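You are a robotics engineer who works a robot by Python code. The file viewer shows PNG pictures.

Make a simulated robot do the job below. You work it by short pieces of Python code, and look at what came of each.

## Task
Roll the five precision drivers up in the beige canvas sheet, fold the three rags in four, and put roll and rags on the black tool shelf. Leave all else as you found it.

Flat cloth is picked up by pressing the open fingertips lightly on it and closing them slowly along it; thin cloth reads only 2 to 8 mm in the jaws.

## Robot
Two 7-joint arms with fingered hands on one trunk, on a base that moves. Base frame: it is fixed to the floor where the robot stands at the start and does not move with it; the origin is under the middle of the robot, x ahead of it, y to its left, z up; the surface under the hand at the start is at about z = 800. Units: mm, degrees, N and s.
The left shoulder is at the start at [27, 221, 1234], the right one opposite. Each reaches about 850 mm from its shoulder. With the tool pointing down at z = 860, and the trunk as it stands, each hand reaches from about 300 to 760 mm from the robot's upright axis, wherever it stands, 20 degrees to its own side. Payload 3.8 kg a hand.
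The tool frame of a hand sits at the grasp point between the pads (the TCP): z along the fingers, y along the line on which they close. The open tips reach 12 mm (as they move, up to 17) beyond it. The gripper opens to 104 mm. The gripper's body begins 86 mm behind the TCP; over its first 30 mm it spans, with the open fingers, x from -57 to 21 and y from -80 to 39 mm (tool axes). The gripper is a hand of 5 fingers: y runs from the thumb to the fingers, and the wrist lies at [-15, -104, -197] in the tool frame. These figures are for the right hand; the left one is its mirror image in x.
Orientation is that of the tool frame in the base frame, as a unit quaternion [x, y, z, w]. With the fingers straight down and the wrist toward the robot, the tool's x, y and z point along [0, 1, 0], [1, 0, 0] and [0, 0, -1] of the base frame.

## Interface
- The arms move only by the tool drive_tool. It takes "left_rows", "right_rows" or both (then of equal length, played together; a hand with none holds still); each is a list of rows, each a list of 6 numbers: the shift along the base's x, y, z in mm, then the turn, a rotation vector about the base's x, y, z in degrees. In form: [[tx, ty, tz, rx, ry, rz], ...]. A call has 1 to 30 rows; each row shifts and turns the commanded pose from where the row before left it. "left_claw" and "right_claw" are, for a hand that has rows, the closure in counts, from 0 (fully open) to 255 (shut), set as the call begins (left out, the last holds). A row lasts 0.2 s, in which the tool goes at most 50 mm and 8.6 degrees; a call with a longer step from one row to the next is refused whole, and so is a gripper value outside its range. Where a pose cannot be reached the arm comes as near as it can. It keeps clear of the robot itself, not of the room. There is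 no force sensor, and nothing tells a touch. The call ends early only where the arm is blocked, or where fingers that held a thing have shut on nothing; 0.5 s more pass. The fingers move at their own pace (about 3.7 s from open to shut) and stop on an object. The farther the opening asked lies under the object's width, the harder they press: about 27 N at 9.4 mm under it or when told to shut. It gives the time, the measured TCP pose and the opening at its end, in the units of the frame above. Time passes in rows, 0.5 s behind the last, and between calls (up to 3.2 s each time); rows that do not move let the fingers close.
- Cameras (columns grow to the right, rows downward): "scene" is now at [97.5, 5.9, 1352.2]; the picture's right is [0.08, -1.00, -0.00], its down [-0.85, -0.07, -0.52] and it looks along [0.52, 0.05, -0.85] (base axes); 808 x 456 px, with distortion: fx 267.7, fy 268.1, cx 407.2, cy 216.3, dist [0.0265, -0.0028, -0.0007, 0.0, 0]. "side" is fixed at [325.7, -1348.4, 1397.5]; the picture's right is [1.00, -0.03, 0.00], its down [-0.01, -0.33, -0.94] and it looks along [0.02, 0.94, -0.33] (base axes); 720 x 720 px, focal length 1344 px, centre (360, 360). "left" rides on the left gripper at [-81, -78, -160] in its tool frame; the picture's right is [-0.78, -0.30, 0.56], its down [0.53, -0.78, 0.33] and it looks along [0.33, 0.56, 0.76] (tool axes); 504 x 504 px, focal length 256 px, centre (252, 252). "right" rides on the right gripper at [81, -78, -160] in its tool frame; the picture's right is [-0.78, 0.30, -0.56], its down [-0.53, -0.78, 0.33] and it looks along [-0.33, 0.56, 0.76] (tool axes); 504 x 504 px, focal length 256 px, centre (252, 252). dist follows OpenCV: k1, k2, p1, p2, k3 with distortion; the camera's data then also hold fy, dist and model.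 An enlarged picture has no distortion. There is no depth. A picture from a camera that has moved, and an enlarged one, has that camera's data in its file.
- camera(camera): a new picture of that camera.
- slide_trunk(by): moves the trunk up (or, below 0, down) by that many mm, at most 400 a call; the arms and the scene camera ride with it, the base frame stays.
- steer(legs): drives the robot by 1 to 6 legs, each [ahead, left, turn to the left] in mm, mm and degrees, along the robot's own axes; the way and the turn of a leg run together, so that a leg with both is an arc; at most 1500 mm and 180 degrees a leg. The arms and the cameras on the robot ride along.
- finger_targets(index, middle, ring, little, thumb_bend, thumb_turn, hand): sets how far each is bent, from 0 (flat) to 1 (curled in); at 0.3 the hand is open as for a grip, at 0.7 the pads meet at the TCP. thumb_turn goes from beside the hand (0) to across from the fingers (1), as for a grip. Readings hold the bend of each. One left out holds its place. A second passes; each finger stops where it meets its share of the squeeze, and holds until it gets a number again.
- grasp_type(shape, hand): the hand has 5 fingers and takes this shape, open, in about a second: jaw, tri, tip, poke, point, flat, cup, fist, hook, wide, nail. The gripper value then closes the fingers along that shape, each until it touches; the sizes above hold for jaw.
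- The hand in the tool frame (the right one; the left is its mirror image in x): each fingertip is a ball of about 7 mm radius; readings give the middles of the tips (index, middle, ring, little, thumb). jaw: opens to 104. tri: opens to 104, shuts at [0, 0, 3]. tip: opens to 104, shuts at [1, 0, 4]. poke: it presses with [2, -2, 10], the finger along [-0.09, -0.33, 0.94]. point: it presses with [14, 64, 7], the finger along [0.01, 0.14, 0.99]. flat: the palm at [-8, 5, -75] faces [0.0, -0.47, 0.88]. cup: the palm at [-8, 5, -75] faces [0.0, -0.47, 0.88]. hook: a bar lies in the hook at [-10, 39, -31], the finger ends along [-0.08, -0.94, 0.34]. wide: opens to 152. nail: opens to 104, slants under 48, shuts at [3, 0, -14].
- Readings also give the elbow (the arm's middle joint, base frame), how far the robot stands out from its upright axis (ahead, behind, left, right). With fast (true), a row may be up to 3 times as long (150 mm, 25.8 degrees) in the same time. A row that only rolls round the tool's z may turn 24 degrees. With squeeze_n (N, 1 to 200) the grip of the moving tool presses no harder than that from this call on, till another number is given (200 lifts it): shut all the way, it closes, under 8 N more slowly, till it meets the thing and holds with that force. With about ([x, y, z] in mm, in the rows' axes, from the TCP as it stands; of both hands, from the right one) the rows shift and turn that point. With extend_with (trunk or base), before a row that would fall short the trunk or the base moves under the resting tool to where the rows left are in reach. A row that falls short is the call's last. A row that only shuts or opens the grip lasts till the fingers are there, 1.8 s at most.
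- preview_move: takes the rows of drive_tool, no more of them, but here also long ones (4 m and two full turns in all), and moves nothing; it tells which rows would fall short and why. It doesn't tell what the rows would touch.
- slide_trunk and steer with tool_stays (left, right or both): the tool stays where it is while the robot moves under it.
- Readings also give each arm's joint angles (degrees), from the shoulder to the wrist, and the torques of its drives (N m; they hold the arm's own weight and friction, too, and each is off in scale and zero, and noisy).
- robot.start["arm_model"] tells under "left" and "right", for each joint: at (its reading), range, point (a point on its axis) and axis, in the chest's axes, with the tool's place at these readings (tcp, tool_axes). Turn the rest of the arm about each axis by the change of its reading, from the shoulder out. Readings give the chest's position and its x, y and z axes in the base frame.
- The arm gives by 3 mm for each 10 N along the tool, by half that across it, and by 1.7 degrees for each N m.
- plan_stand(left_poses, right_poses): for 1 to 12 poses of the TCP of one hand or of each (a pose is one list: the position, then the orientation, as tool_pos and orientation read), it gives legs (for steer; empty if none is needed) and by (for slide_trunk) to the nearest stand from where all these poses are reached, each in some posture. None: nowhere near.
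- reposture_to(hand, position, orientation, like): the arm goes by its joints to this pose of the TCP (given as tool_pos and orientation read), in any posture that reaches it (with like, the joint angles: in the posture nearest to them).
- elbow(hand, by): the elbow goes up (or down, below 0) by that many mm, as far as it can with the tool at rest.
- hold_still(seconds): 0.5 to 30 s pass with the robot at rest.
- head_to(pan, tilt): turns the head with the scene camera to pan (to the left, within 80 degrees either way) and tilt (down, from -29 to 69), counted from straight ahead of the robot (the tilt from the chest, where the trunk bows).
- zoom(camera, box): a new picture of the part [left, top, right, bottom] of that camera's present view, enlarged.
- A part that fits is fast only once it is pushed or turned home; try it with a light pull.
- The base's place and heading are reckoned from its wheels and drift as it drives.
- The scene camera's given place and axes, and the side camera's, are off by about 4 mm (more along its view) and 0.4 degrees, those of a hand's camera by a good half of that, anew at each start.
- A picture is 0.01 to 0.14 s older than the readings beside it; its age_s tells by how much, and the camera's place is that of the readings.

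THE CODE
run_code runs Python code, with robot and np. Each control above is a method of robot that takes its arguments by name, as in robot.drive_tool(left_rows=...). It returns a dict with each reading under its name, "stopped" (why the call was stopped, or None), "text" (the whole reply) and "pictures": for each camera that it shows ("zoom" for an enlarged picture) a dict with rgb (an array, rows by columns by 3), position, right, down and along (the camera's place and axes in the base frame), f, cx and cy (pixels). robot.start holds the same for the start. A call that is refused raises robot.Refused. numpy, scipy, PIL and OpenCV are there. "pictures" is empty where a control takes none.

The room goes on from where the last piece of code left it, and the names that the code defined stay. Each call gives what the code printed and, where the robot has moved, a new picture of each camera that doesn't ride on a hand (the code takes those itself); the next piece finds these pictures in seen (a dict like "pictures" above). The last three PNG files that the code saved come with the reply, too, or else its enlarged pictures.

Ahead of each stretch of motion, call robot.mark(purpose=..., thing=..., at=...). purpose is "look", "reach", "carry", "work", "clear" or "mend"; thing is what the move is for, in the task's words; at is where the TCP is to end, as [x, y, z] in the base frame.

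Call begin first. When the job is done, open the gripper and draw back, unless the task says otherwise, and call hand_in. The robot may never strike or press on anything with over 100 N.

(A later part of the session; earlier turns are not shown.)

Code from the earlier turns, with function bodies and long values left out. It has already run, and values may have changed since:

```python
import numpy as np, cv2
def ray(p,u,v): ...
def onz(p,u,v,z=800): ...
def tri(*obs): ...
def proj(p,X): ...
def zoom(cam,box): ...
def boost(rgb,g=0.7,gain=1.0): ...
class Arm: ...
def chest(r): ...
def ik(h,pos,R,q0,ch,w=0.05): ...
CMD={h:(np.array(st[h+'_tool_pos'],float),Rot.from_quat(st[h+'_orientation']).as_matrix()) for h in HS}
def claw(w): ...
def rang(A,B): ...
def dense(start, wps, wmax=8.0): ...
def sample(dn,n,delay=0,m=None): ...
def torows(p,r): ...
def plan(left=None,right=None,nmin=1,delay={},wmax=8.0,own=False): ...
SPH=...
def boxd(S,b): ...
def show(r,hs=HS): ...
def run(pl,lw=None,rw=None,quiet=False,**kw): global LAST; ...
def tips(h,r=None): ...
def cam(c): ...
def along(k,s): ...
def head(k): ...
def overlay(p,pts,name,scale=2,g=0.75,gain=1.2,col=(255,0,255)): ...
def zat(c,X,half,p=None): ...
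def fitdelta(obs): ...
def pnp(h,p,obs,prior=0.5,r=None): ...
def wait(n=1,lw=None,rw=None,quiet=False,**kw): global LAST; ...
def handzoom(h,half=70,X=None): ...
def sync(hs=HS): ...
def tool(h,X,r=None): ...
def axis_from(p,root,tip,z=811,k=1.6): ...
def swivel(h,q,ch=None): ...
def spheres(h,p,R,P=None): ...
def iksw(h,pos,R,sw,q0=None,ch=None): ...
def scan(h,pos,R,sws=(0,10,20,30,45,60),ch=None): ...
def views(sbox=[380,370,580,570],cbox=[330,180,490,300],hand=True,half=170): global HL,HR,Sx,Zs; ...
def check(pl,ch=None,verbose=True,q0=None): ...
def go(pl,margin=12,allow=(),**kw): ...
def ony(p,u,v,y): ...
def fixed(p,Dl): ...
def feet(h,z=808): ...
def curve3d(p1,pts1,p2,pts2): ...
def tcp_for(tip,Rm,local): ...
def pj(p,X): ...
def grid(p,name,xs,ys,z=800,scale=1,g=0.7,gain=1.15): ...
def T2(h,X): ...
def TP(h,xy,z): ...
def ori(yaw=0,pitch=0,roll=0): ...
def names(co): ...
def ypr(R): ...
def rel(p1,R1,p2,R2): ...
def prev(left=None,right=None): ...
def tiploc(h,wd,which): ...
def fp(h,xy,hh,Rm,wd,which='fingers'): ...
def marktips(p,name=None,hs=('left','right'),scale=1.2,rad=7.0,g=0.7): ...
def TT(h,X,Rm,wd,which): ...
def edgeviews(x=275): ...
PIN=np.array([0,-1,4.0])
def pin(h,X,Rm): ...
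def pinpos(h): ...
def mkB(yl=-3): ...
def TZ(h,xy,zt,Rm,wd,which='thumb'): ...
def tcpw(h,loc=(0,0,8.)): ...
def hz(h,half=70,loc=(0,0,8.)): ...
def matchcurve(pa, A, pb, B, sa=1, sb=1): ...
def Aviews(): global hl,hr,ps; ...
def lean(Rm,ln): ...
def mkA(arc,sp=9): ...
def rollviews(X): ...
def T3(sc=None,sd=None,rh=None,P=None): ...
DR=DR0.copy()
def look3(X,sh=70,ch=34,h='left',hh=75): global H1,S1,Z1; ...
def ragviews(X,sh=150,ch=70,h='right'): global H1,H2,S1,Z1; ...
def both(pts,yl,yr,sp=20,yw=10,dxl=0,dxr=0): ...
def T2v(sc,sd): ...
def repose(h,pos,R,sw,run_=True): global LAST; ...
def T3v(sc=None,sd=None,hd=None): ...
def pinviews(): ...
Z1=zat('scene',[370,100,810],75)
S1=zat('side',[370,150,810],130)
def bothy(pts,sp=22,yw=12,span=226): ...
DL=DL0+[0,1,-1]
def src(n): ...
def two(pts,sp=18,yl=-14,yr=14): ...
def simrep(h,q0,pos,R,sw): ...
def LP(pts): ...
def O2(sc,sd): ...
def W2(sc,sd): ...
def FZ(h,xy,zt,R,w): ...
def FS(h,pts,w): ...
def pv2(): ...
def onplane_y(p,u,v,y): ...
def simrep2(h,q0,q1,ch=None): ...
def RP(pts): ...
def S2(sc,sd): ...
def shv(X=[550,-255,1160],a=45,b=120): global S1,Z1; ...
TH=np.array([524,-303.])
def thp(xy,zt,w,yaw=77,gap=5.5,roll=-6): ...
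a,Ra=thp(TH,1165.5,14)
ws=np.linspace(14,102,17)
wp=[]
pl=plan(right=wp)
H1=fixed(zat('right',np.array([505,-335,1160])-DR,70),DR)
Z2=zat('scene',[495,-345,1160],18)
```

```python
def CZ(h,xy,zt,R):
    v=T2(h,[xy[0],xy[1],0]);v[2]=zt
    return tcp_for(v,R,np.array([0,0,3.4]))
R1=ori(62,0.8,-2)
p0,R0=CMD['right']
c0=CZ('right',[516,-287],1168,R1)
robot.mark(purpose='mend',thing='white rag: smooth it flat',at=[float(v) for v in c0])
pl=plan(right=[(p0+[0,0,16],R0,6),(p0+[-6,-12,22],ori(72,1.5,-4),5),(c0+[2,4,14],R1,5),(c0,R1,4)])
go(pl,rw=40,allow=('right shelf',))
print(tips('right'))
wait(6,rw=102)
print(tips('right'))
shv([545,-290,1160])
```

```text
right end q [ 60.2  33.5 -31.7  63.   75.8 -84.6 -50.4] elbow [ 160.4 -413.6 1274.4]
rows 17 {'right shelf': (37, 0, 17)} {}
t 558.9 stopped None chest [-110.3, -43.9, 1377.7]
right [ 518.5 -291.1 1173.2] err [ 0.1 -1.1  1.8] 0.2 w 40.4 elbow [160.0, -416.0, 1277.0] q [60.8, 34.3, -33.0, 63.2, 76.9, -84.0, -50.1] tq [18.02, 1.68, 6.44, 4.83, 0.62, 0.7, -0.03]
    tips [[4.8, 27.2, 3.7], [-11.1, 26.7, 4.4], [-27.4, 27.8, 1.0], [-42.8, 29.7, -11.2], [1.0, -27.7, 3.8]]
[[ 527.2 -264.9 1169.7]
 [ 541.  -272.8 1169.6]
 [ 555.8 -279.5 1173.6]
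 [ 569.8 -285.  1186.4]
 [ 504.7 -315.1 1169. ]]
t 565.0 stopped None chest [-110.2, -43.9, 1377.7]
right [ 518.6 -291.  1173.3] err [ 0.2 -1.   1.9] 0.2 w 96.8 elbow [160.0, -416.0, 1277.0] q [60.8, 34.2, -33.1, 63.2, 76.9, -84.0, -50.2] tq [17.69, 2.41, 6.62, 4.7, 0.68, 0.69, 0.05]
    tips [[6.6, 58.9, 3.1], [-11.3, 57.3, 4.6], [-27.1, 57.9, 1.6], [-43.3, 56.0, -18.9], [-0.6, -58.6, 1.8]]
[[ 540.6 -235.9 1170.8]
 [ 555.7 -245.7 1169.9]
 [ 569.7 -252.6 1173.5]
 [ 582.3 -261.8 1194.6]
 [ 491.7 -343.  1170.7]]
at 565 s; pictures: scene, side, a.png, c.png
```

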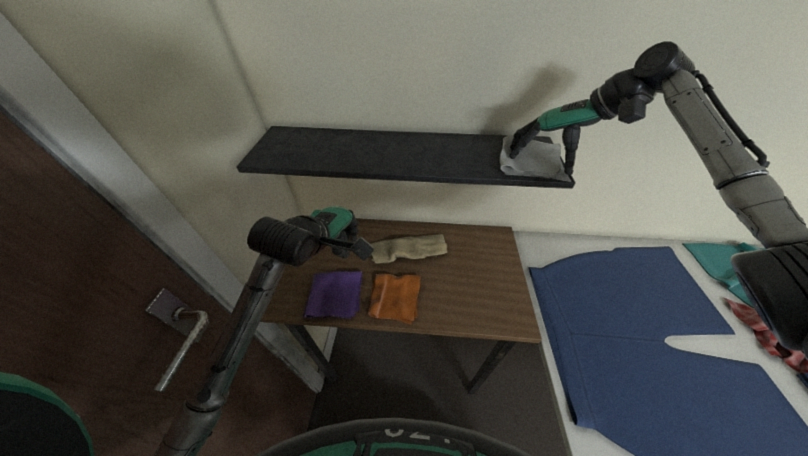

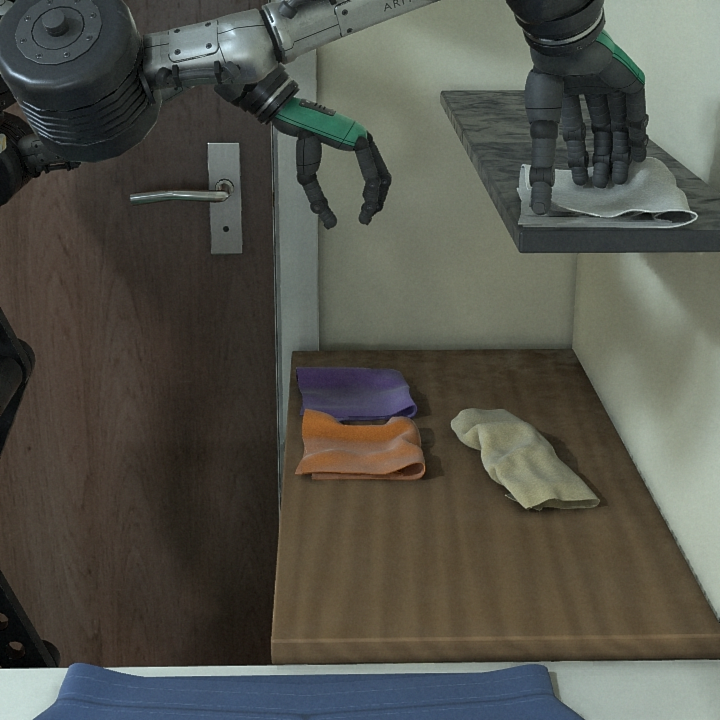

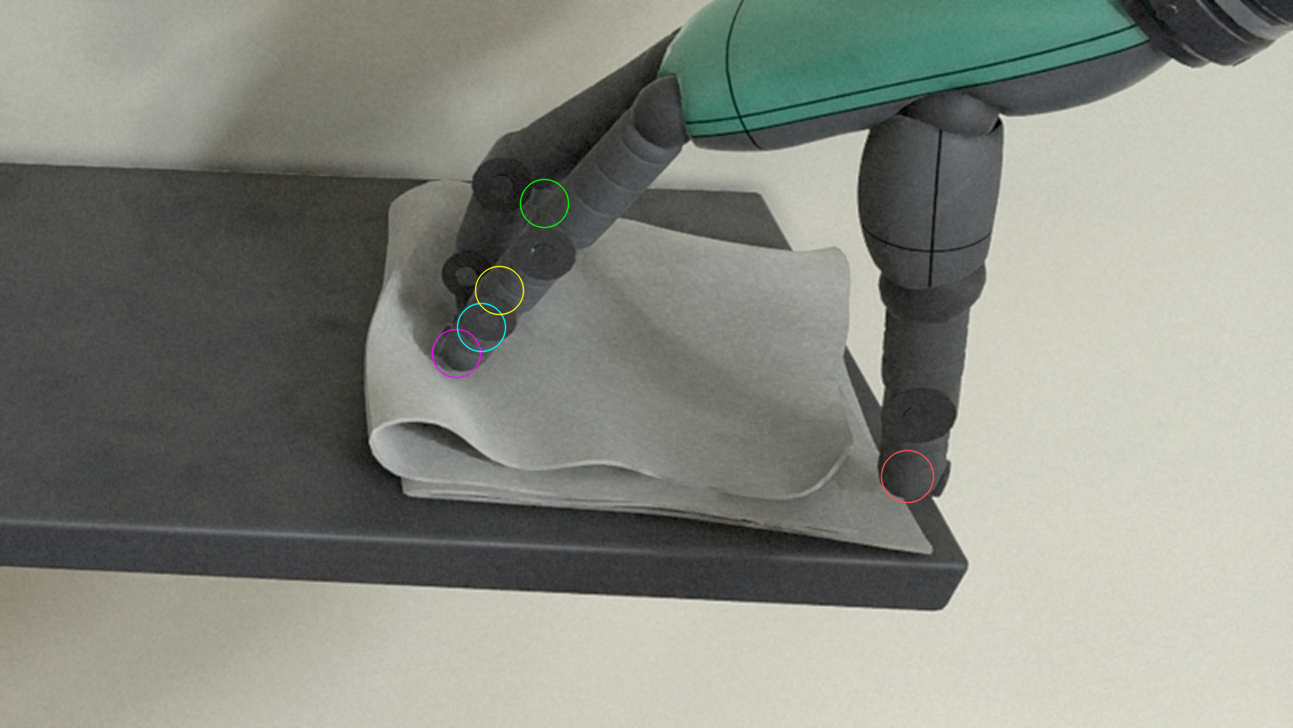

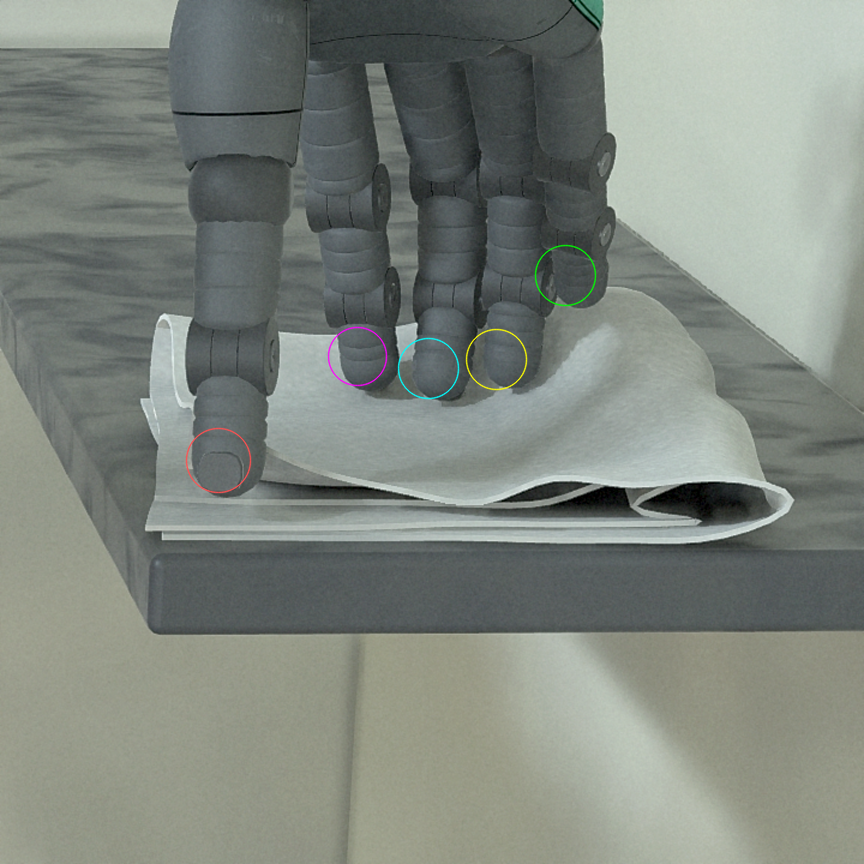

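```python
R2=ori(62,1.8,0)
c1=CZ('right',[516,-287],1162.5,R2)
robot.mark(purpose='carry',thing='white rag',at=[float(v) for v in CZ('right',[528,-281],1162.5,R2)])
pl=plan(right=[(c1,R2,2.0)])
r=go(pl,allow=('right shelf',))
print(tips('right'))
```

```text
right end q [ 60.8  33.4 -32.6  60.4  78.2 -84.3 -51.3] elbow [ 161.7 -412.8 1276.5]
rows 4 {'right shelf': (32, 0, 4)} {}
t 566.3 stopped None chest [-110.4, -43.9, 1377.7]
right [ 518.6 -290.8 1168.4] err [ 0.2 -0.7  2.5] 0.4 w 96.8 elbow [161.8, -413.0, 1277.0] q [61.0, 33.5, -32.6, 60.7, 77.9, -84.4, -51.1] tq [16.87, 2.72, 6.01, 5.3, 0.65, 0.58, 0.11]
    tips [[6.6, 58.9, 3.1], [-11.3, 57.3, 4.6], [-27.1, 58.3, -0.7], [-43.3, 56.0, -18.9], [-0.6, -58.6, 1.8]]
[[ 540.6 -235.7 1166.9]
 [ 555.6 -245.5 1165.5]
 [ 570.  -252.2 1170.9]
 [ 582.8 -262.3 1189.1]
 [ 491.5 -342.7 1165. ]]
at 566 s; pictures: scene, side
```

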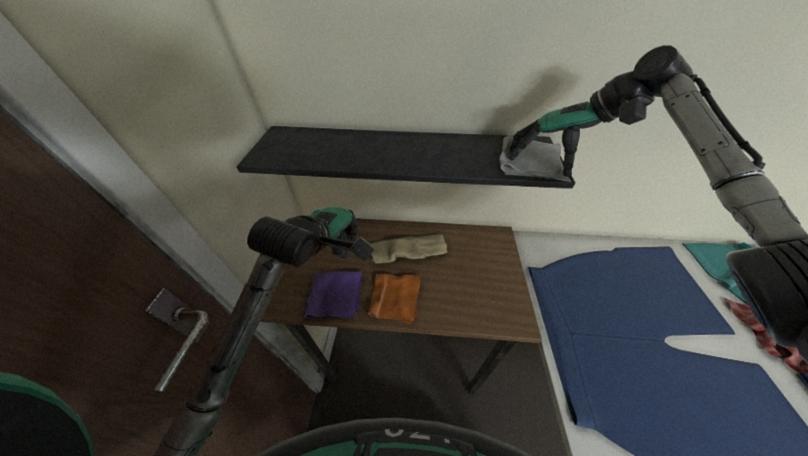

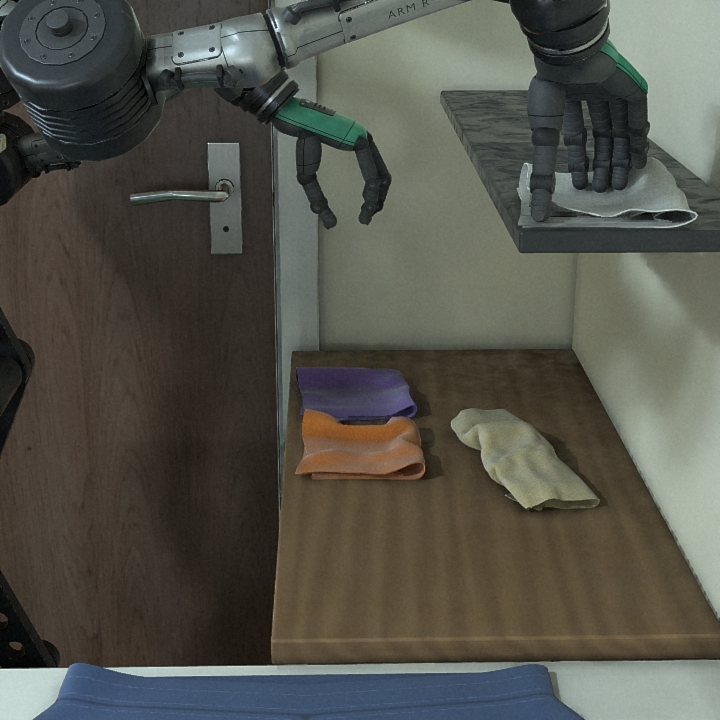

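```python
R3=ori(71,1.5,0)
c2=CZ('right',[529,-280],1161.6,R3)
pl=plan(right=[(CZ('right',[516,-287],1161.6,ori(62,1.5,0)),ori(62,1.5,0),1.5),(c2,R3,2.6)],wmax=1.8)
r=go(pl,allow=('right shelf',))
print(tips('right'))
shv([555,-280,1160])
```

```text
right end q [ 68.1  27.2 -34.6  45.5  79.  -88.3 -64.7] elbow [ 186.  -384.1 1300.7]
rows 9 {'right shelf': (31, 0, 9)} {}
t 568.4 stopped None chest [-111.1, -43.9, 1377.8]
right [ 531.2 -283.8 1167.8] err [-0.3 -0.7  2.8] 0.2 w 101.1 elbow [186.1, -385.1, 1300.9] q [68.2, 27.3, -34.5, 45.8, 78.7, -88.5, -64.5] tq [17.61, 1.32, 4.52, 4.69, 0.49, 0.36, 0.03]
    tips [[6.6, 58.9, 3.1], [-11.3, 57.3, 4.6], [-27.1, 58.3, -0.7], [-43.3, 56.0, -18.9], [-0.3, -58.4, 1.9]]
[[ 544.2 -225.9 1166.1]
 [ 560.6 -233.2 1164.7]
 [ 575.8 -237.5 1170.1]
 [ 590.1 -245.4 1188.3]
 [ 512.5 -339.1 1164.4]]
at 568 s; pictures: scene, side, a.png, c.png
```

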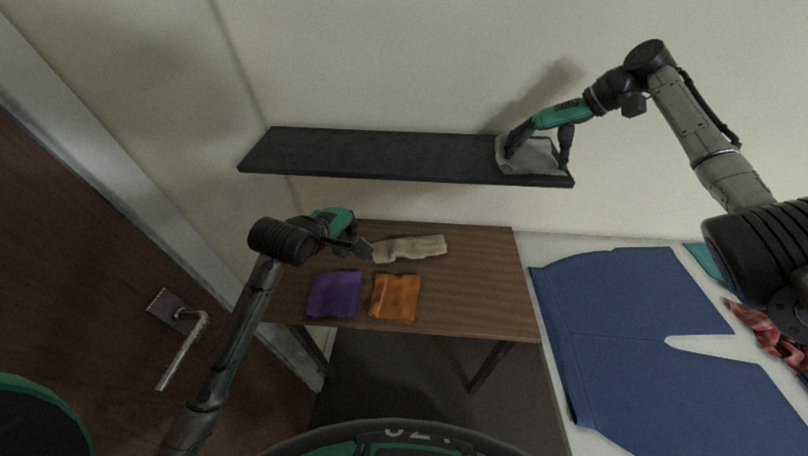

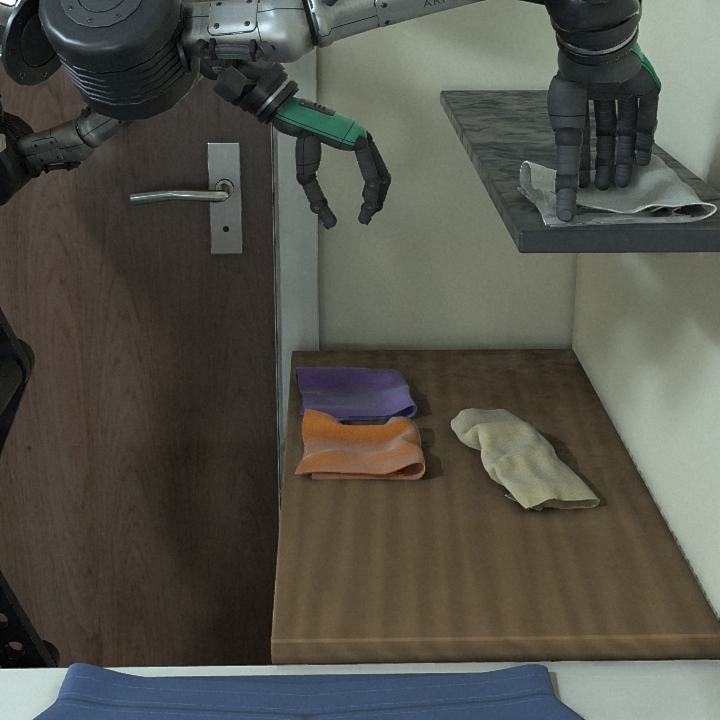

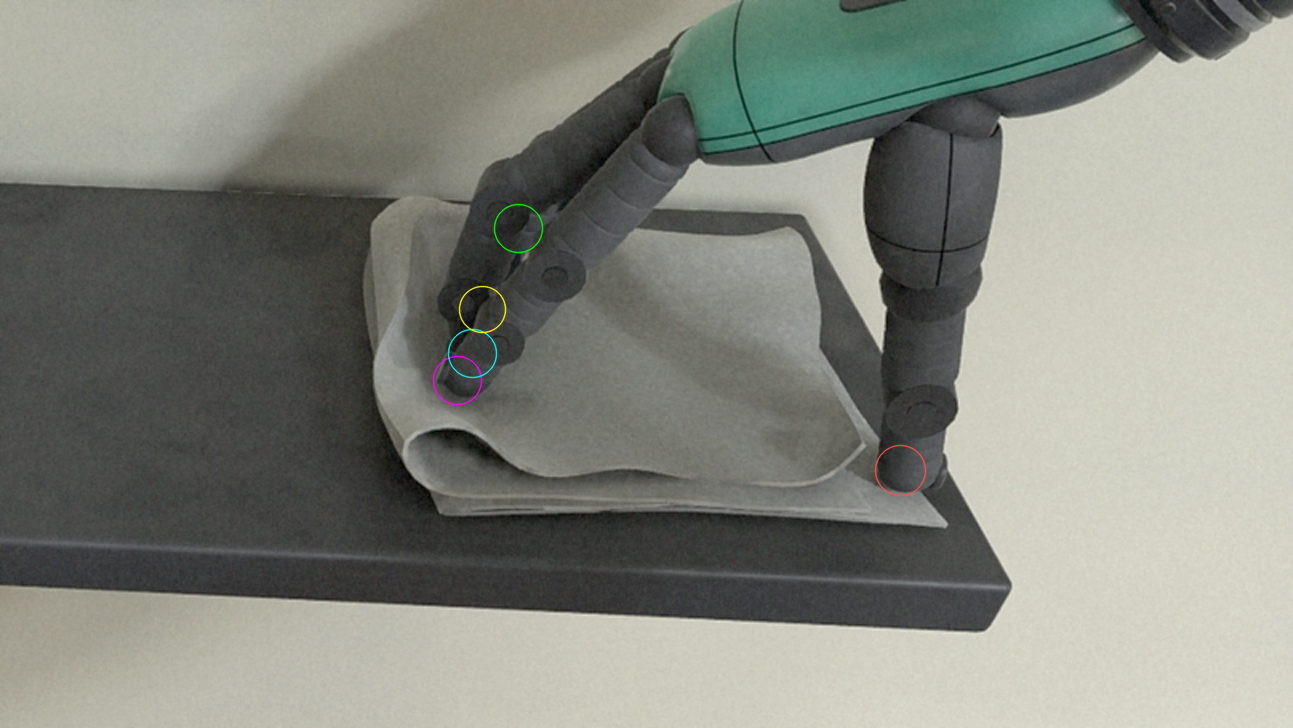

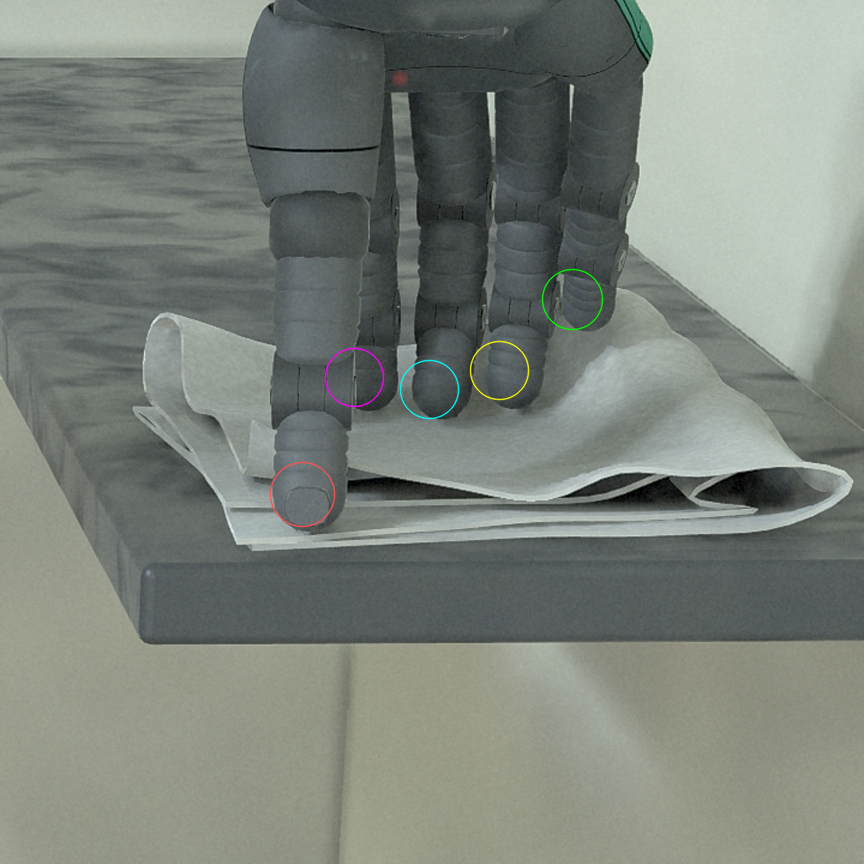

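```python
p0,R0=CMD['right']
robot.mark(purpose='clear',thing='white rag',at=[float(v) for v in p0+[0,0,36]])
pl=plan(right=[(p0+[0,0,12],R0,5),(p0+[0,0,36],R0,10)])
r=go(pl,allow=('right shelf',))
shv([560,-275,1160])
```

```text
right end q [ 71.8  27.  -34.4  45.1  78.8 -91.2 -62.8] elbow [ 190.2 -383.1 1317.4]
rows 6 {'right shelf': (33, 0, 1)} {}
t 569.9 stopped None chest [-110.4, -44.0, 1377.7]
right [ 532.2 -283.9 1202.9] err [ 0.7 -0.8  1.9] 0.4 w 101.2 elbow [190.7, -383.9, 1316.9] q [71.8, 27.1, -34.2, 45.6, 78.3, -91.5, -62.5] tq [18.87, 0.98, 5.46, 4.51, 0.82, 0.4, 0.04]
    tips [[6.6, 58.9, 3.1], [-11.3, 57.3, 4.6], [-27.1, 58.3, -0.7], [-43.3, 56.0, -18.9], [-0.3, -58.4, 1.9]]
at 570 s; pictures: scene, side, a.png, c.png
```

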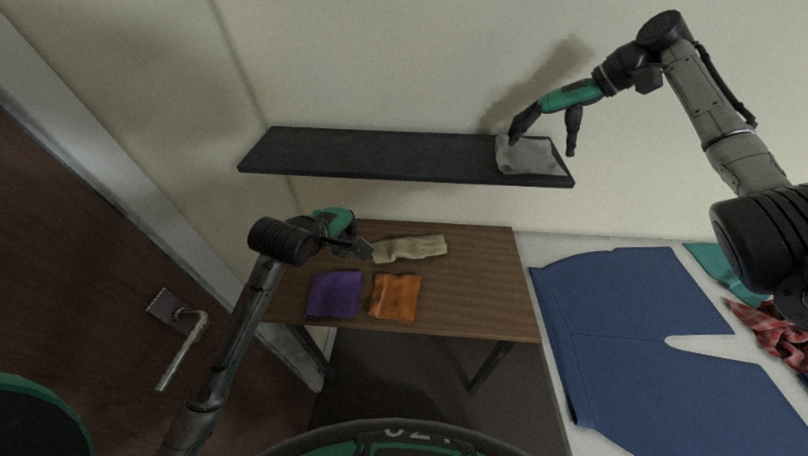

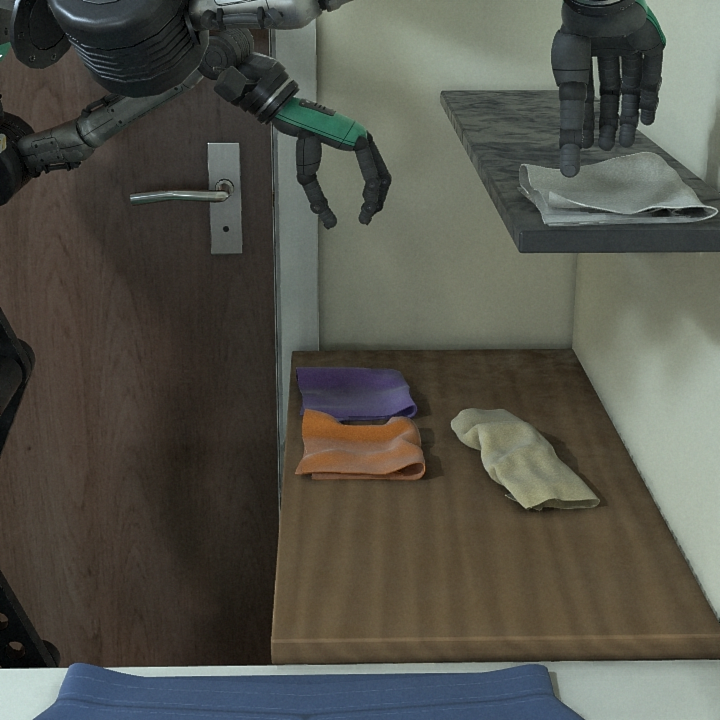

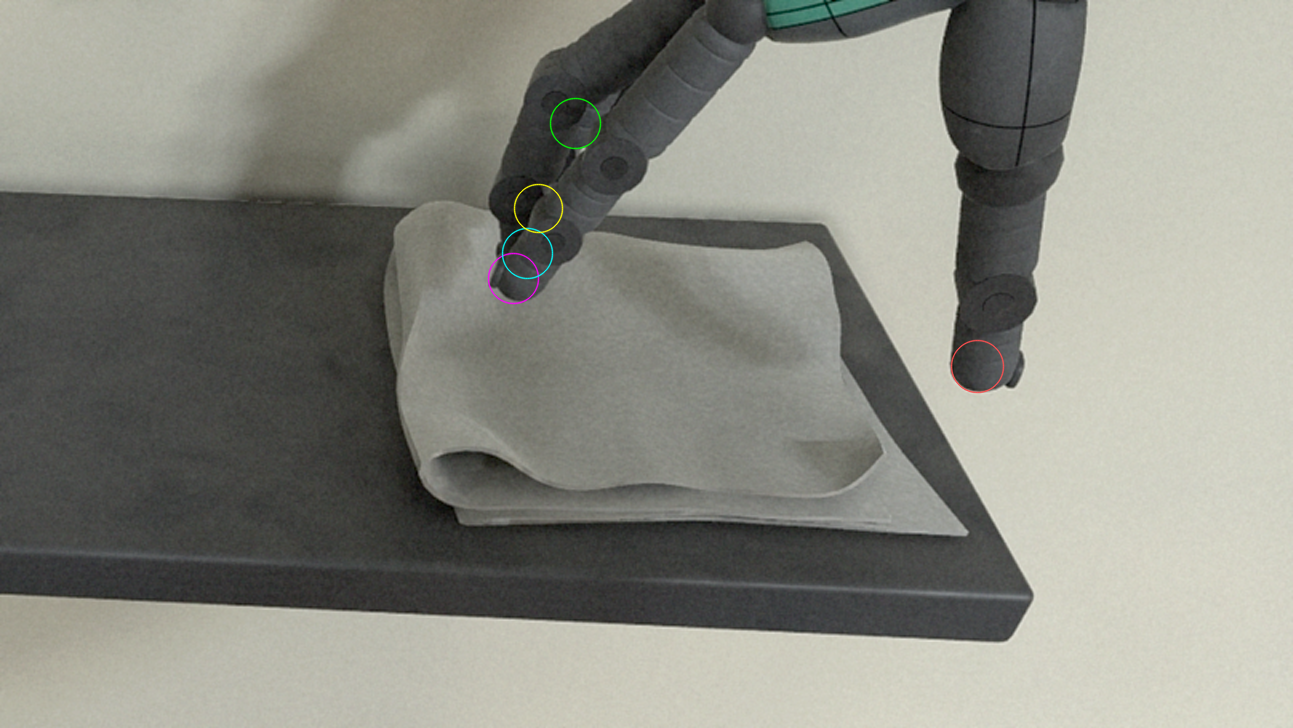

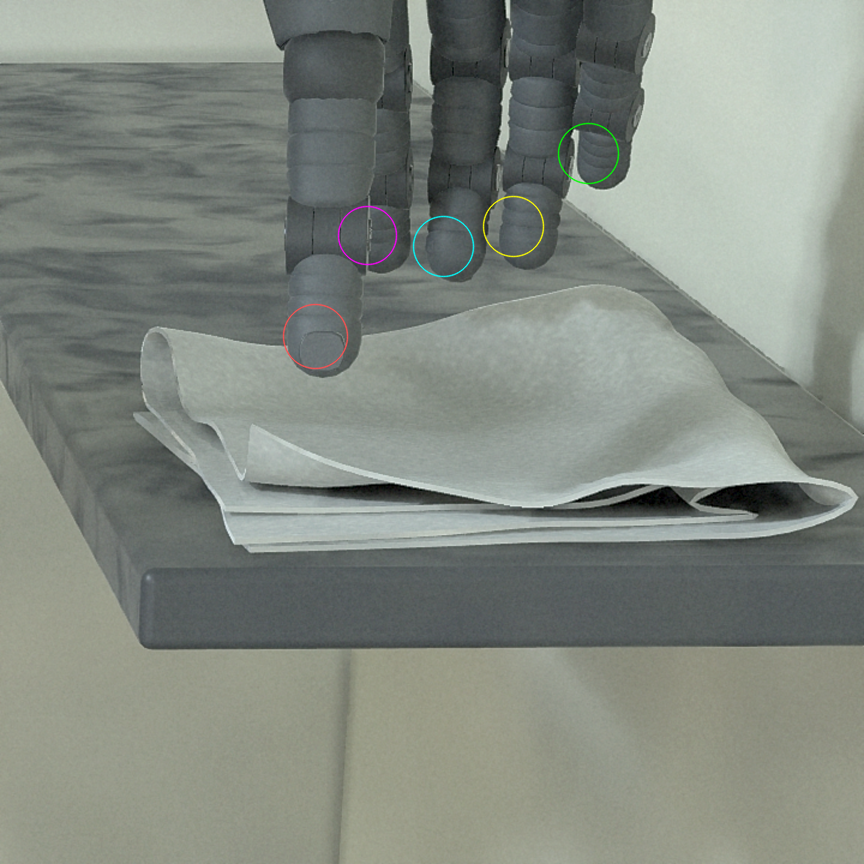

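```python
print('tube',tri((Z1,465/1.6,450/1.6),(S1,157/1.2,328/1.2)))
print('farL',tri((Z1,445/1.6,210/1.6),(S1,610/1.2,286/1.2)))
for nm,uv,z in [('nearL bottom',(462,524),1150),('nearR bottom',(968,534),1149),('farR',(815,245),1157),('farL',(387,270),1155)]:
    print(nm,onz(Z1,uv[0]/1.6,uv[1]/1.6,z))
R1=ori(0,0.5,0)
c1=CZ('right',[556,-219],1165,R1)
robot.mark(purpose='work',thing='white rag: press the fold flat',at=[float(v) for v in c1])
pl=plan(right=[(c1+[-4,-8,42],ori(12,0.5,0),14),(c1+[0,0,24],R1,9),(c1+[0,0,6],R1,5),(c1,R1,3)])
r=go(pl,rw=84,allow=('right shelf',))
print(tips('right'))
shv([560,-260,1160])
```

```text
tube (array([ 496.4, -208.5, 1171.1]), [0.1, 0.1])
farL (array([ 602.1, -217.6, 1182.4]), [0.1, 0.1])
nearL bottom [ 492.5 -212.5 1150. ]
nearR bottom [ 500.1 -348.9 1149. ]
farR [ 636. -343. 1157.]
farL [ 614.1 -208.8 1155. ]
right end q [ 59.6  26.3 -42.1  76.4  34.6 -79.   29.2] elbow [ 173.4 -377.2 1260.1]
rows 17 {'right shelf': (34, 0, 17)} {}
t 573.6 stopped None chest [-110.7, -43.8, 1377.0]
right [ 558.9 -222.3 1170.9] err [ 0.4 -0.3  2.5] 0.2 w 85.0 elbow [173.9, -382.2, 1266.1] q [61.1, 27.4, -44.2, 76.4, 36.6, -78.4, 30.1] tq [17.19, 1.25, 6.72, 4.34, -0.14, 0.58, 0.02]
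    tips [[5.8, 48.0, 3.6], [-10.7, 49.1, 4.1], [-27.5, 49.8, 0.7], [-43.4, 49.7, -14.4], [0.7, -49.3, 2.2]]
[[ 606.9 -216.4 1167.8]
 [ 608.1 -232.9 1167.3]
 [ 608.8 -249.7 1170.7]
 [ 608.6 -265.6 1185.7]
 [ 509.6 -221.7 1168.2]]
at 574 s; pictures: scene, side, a.png, c.png
```

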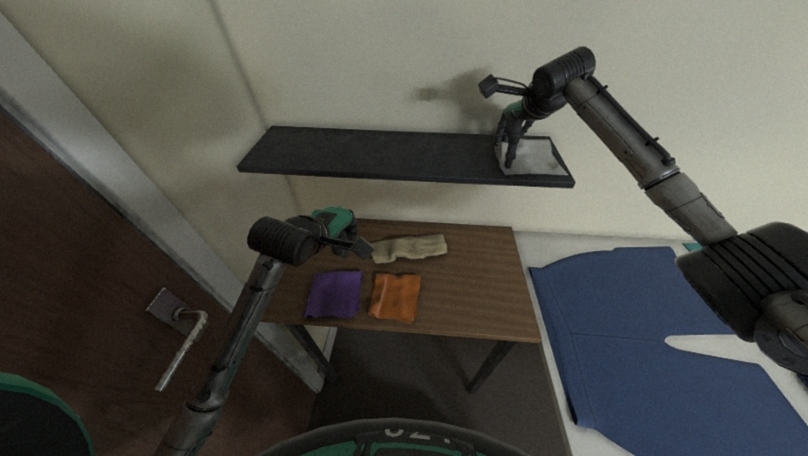

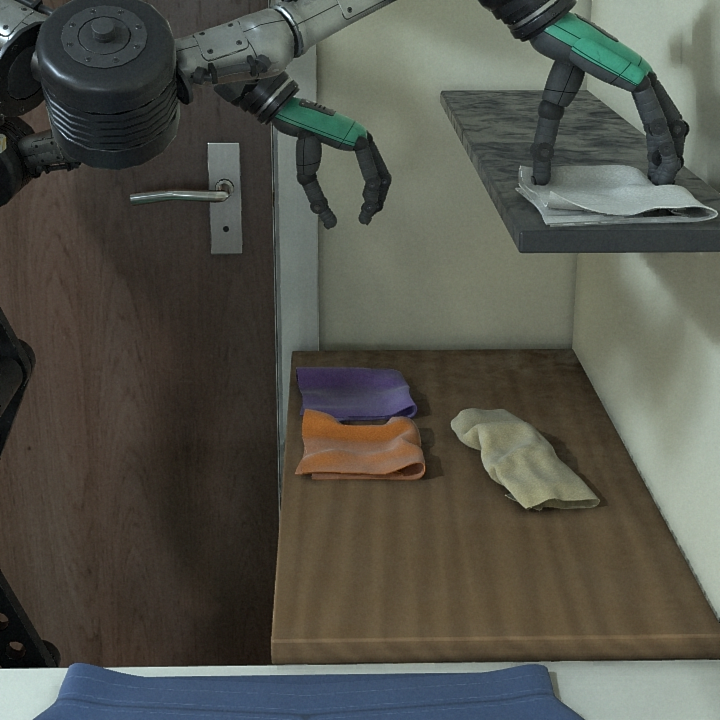

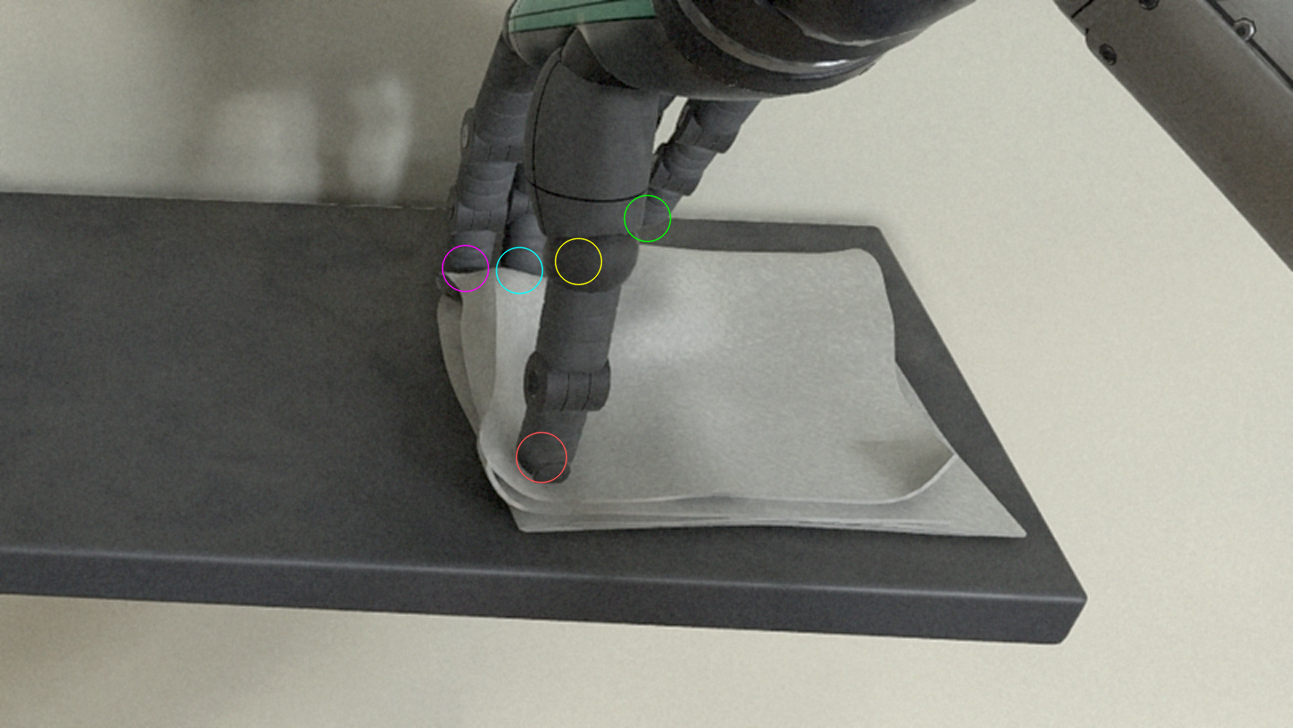

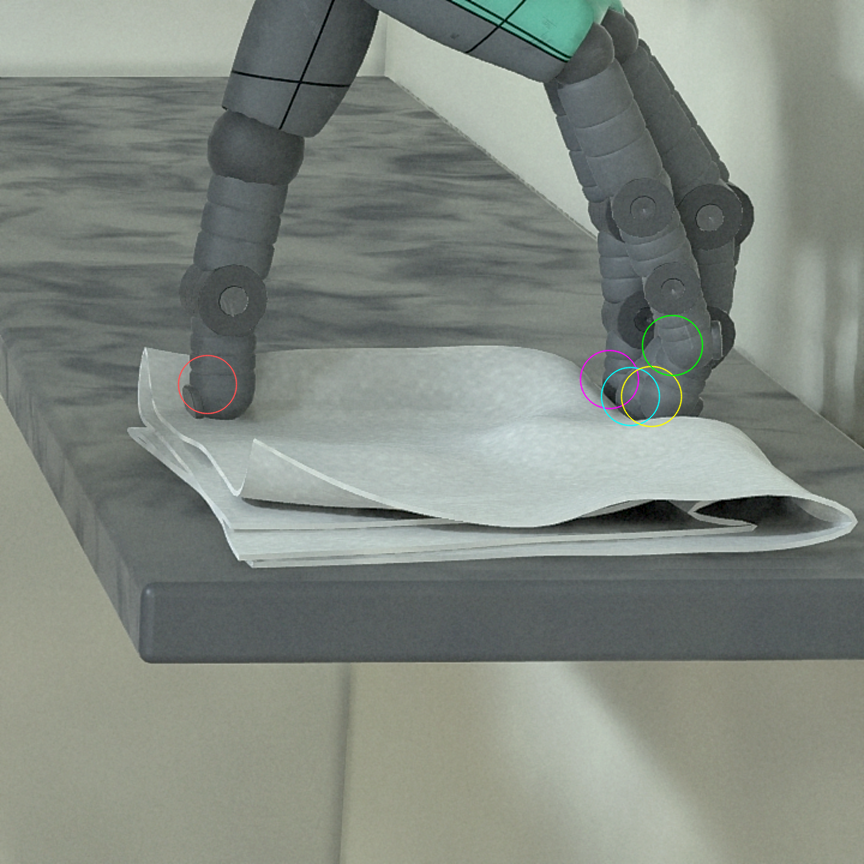

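```python
Z1=zat('scene',[525,0,810],32); S1=zat('side',[520,0,810],90)
marktips(Z1,'a.png',scale=1.9);marktips(S1,'c.png',scale=1.4)
H1=fixed(zat('left',np.array([525,0,810])-DL,110),DL)
marktips(H1,'b.png',scale=2.0)
print(SPH)
print(PIN)
```

```text
[[   6.   30.  -25.   12.]
 [ -28.   30.  -25.   12.]
 [ -43.   35.  -35.   12.]
 [   8.   42.  -62.   16.]
 [ -12.   42.  -62.   16.]
 [ -40.   40.  -66.   16.]
 [ -15.   10.  -95.   32.]
 [   5.    5.  -95.   25.]
 [ -38.    5.  -95.   22.]
 [ -15.  -25. -120.   38.]
 [ -15.  -60. -155.   45.]
 [ -15. -104. -197.   48.]
 [   0.  -40.  -65.   22.]
 [   0.  -25.  -30.   13.]
 [  86.  -86. -171.   28.]
 [  45.  -80. -168.   12.]]
[ 0. -1.  4.]
at 574 s; pictures: a.png, c.png, b.png
```

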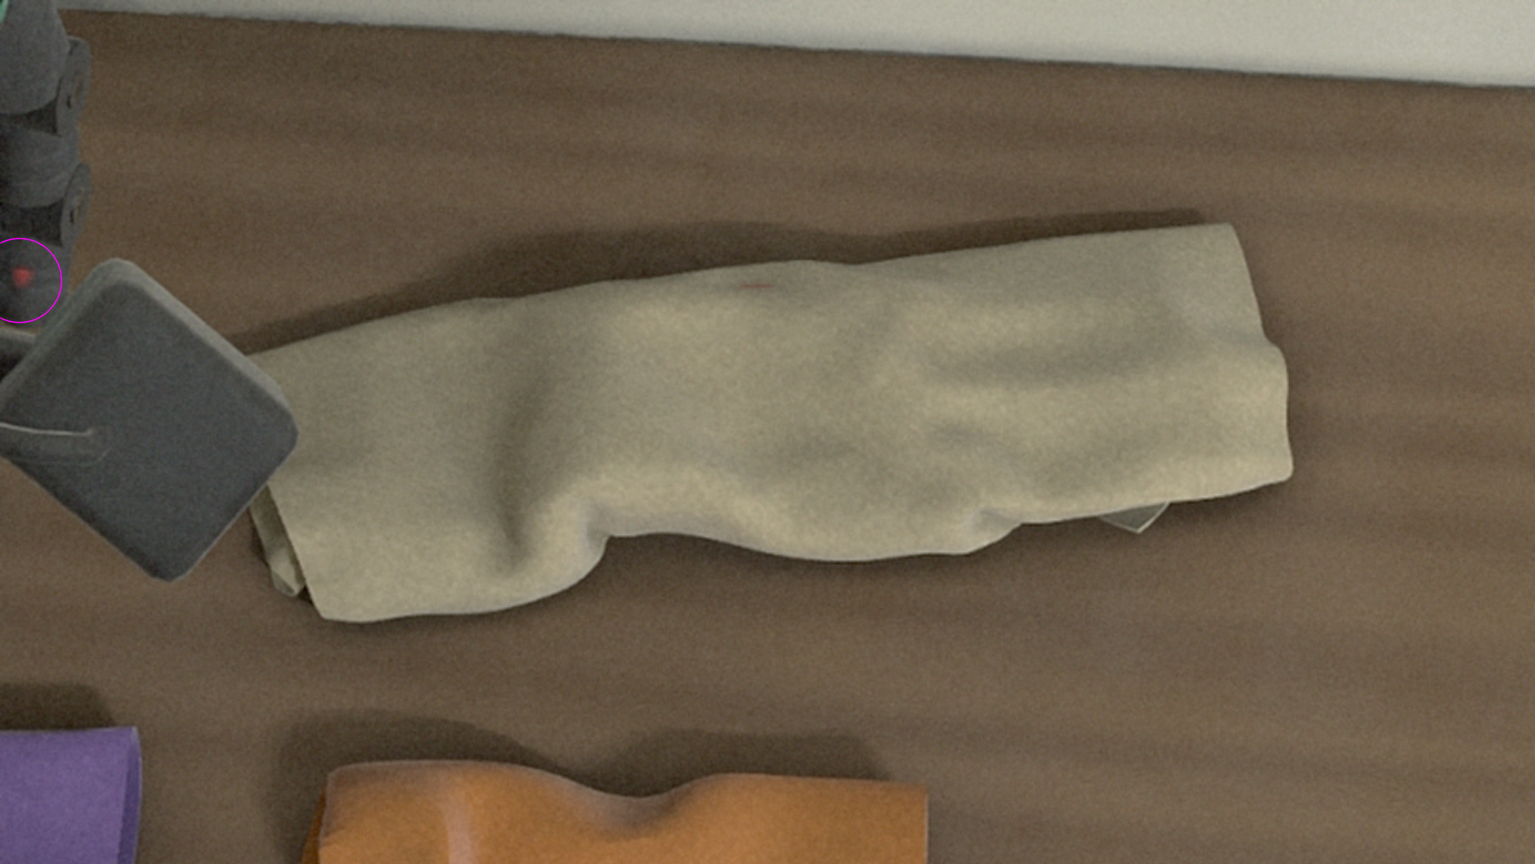

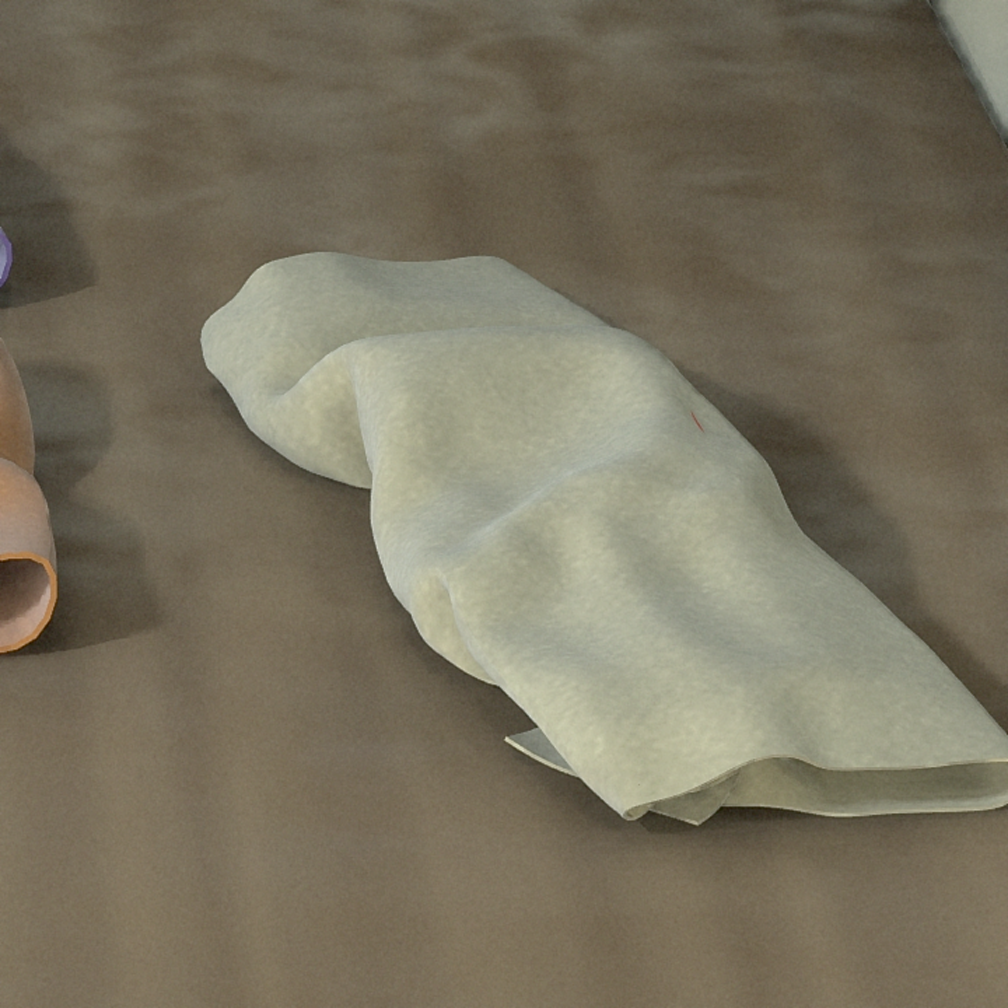

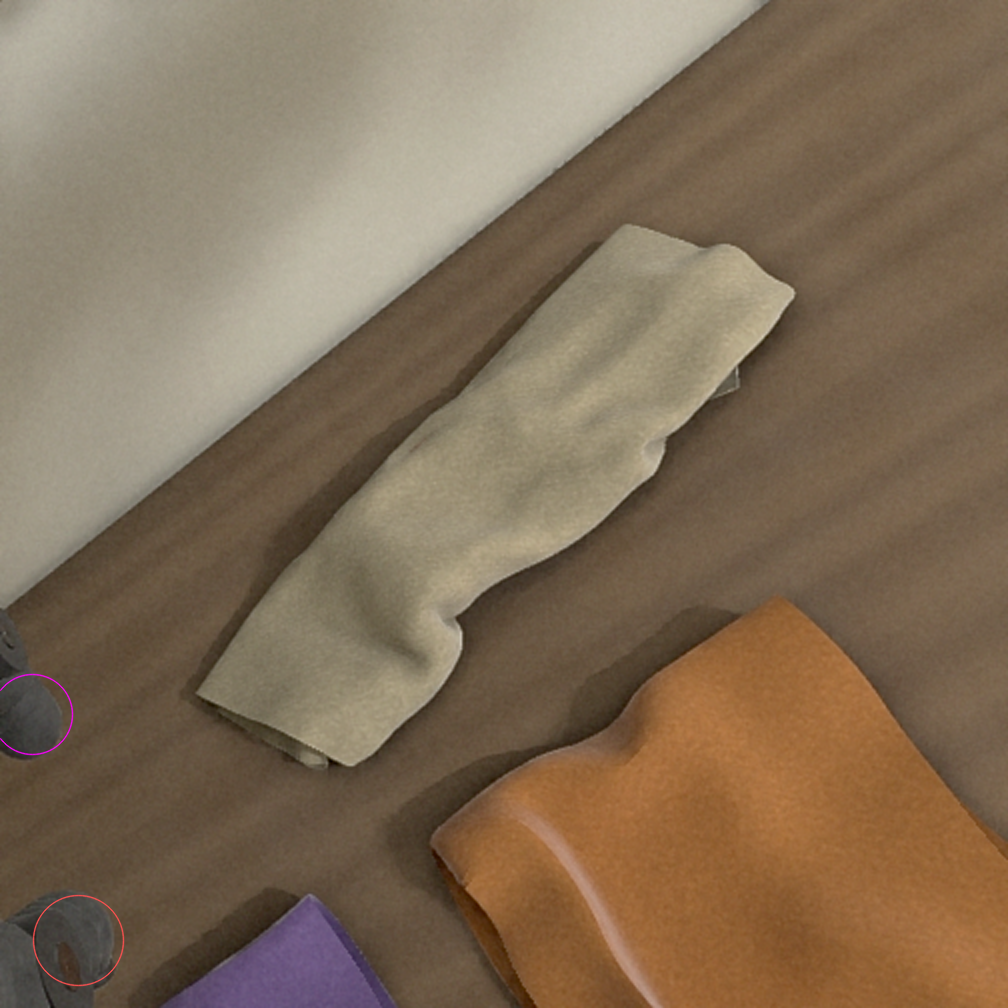

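```python
S2=zat('side',[550,-115,808],50); marktips(S2,'c.png',scale=1.6)
H2=fixed(zat('left',np.array([490,120,810])-DL,42),DL); marktips(H2,'b.png',scale=1.8)
for nm,uv,z in [('near L end',(322,617),815),('far L end',(248,355),808),('near y80',(480,612),812),('far y80',(440,303),808),('near kink',(605,538),815),('near y0',(850,560),812),('far y0',(800,262),812),('near y-55',(1020,524),808),('far y-55',(1000,245),806),('near y-90',(1170,502),806),('far y-90',(1130,232),806),('near R end',(1292,472),803),('far R end',(1232,225),808),('corner',(1138,532),803),('red',(755,286),825)]:
    print(nm,onz(Z1,uv[0]/1.9,uv[1]/1.9,z))
print('red',tri((Z1,755/1.9,286/1.9),(S1,698/1.4,421/1.4)))
print('kink top',tri((Z1,590/1.9,490/1.9),(S1,355/1.4,342/1.4)))
import os,glob
print(sorted(glob.glob('*.png'),key=os.path.getmtime))
```

```text
near L end [461.6  97.3 815. ]
far L end [540.4 128.9 808. ]
near y80 [467.7  61.9 812. ]
far y80 [560.2  84.3 808. ]
near kink [488.3  35.2 815. ]
near y0 [488.7 -21.8 812. ]
far y0 [577.   -4.1 812. ]
near y-55 [504.8 -61.1 808. ]
far y-55 [591.5 -53.7 806. ]
near y-90 [515.4 -96.4 806. ]
far y-90 [598.3 -86.4 806. ]
near R end [ 528.7 -125.9  803. ]
far R end [ 601. -112.  808.]
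corner [508.3 -89.1 803. ]
red [557.9   5.7 825. ]
red (array([558.3,   5.7, 824.8]), [0.1, 0.1])
kink top (array([493.7,  39. , 827.9]), [1.1, 1.1])
['l.png', 'r.png', 'w.png', 'o.png', 'p.png', 'w2.png', 'o2.png', 'p2.png', 'a0.png', 'A1.png', 'A2.png', 'A3.png', 'a.png', 'c.png', 'b.png']
at 574 s; pictures: c.png, b.png
```

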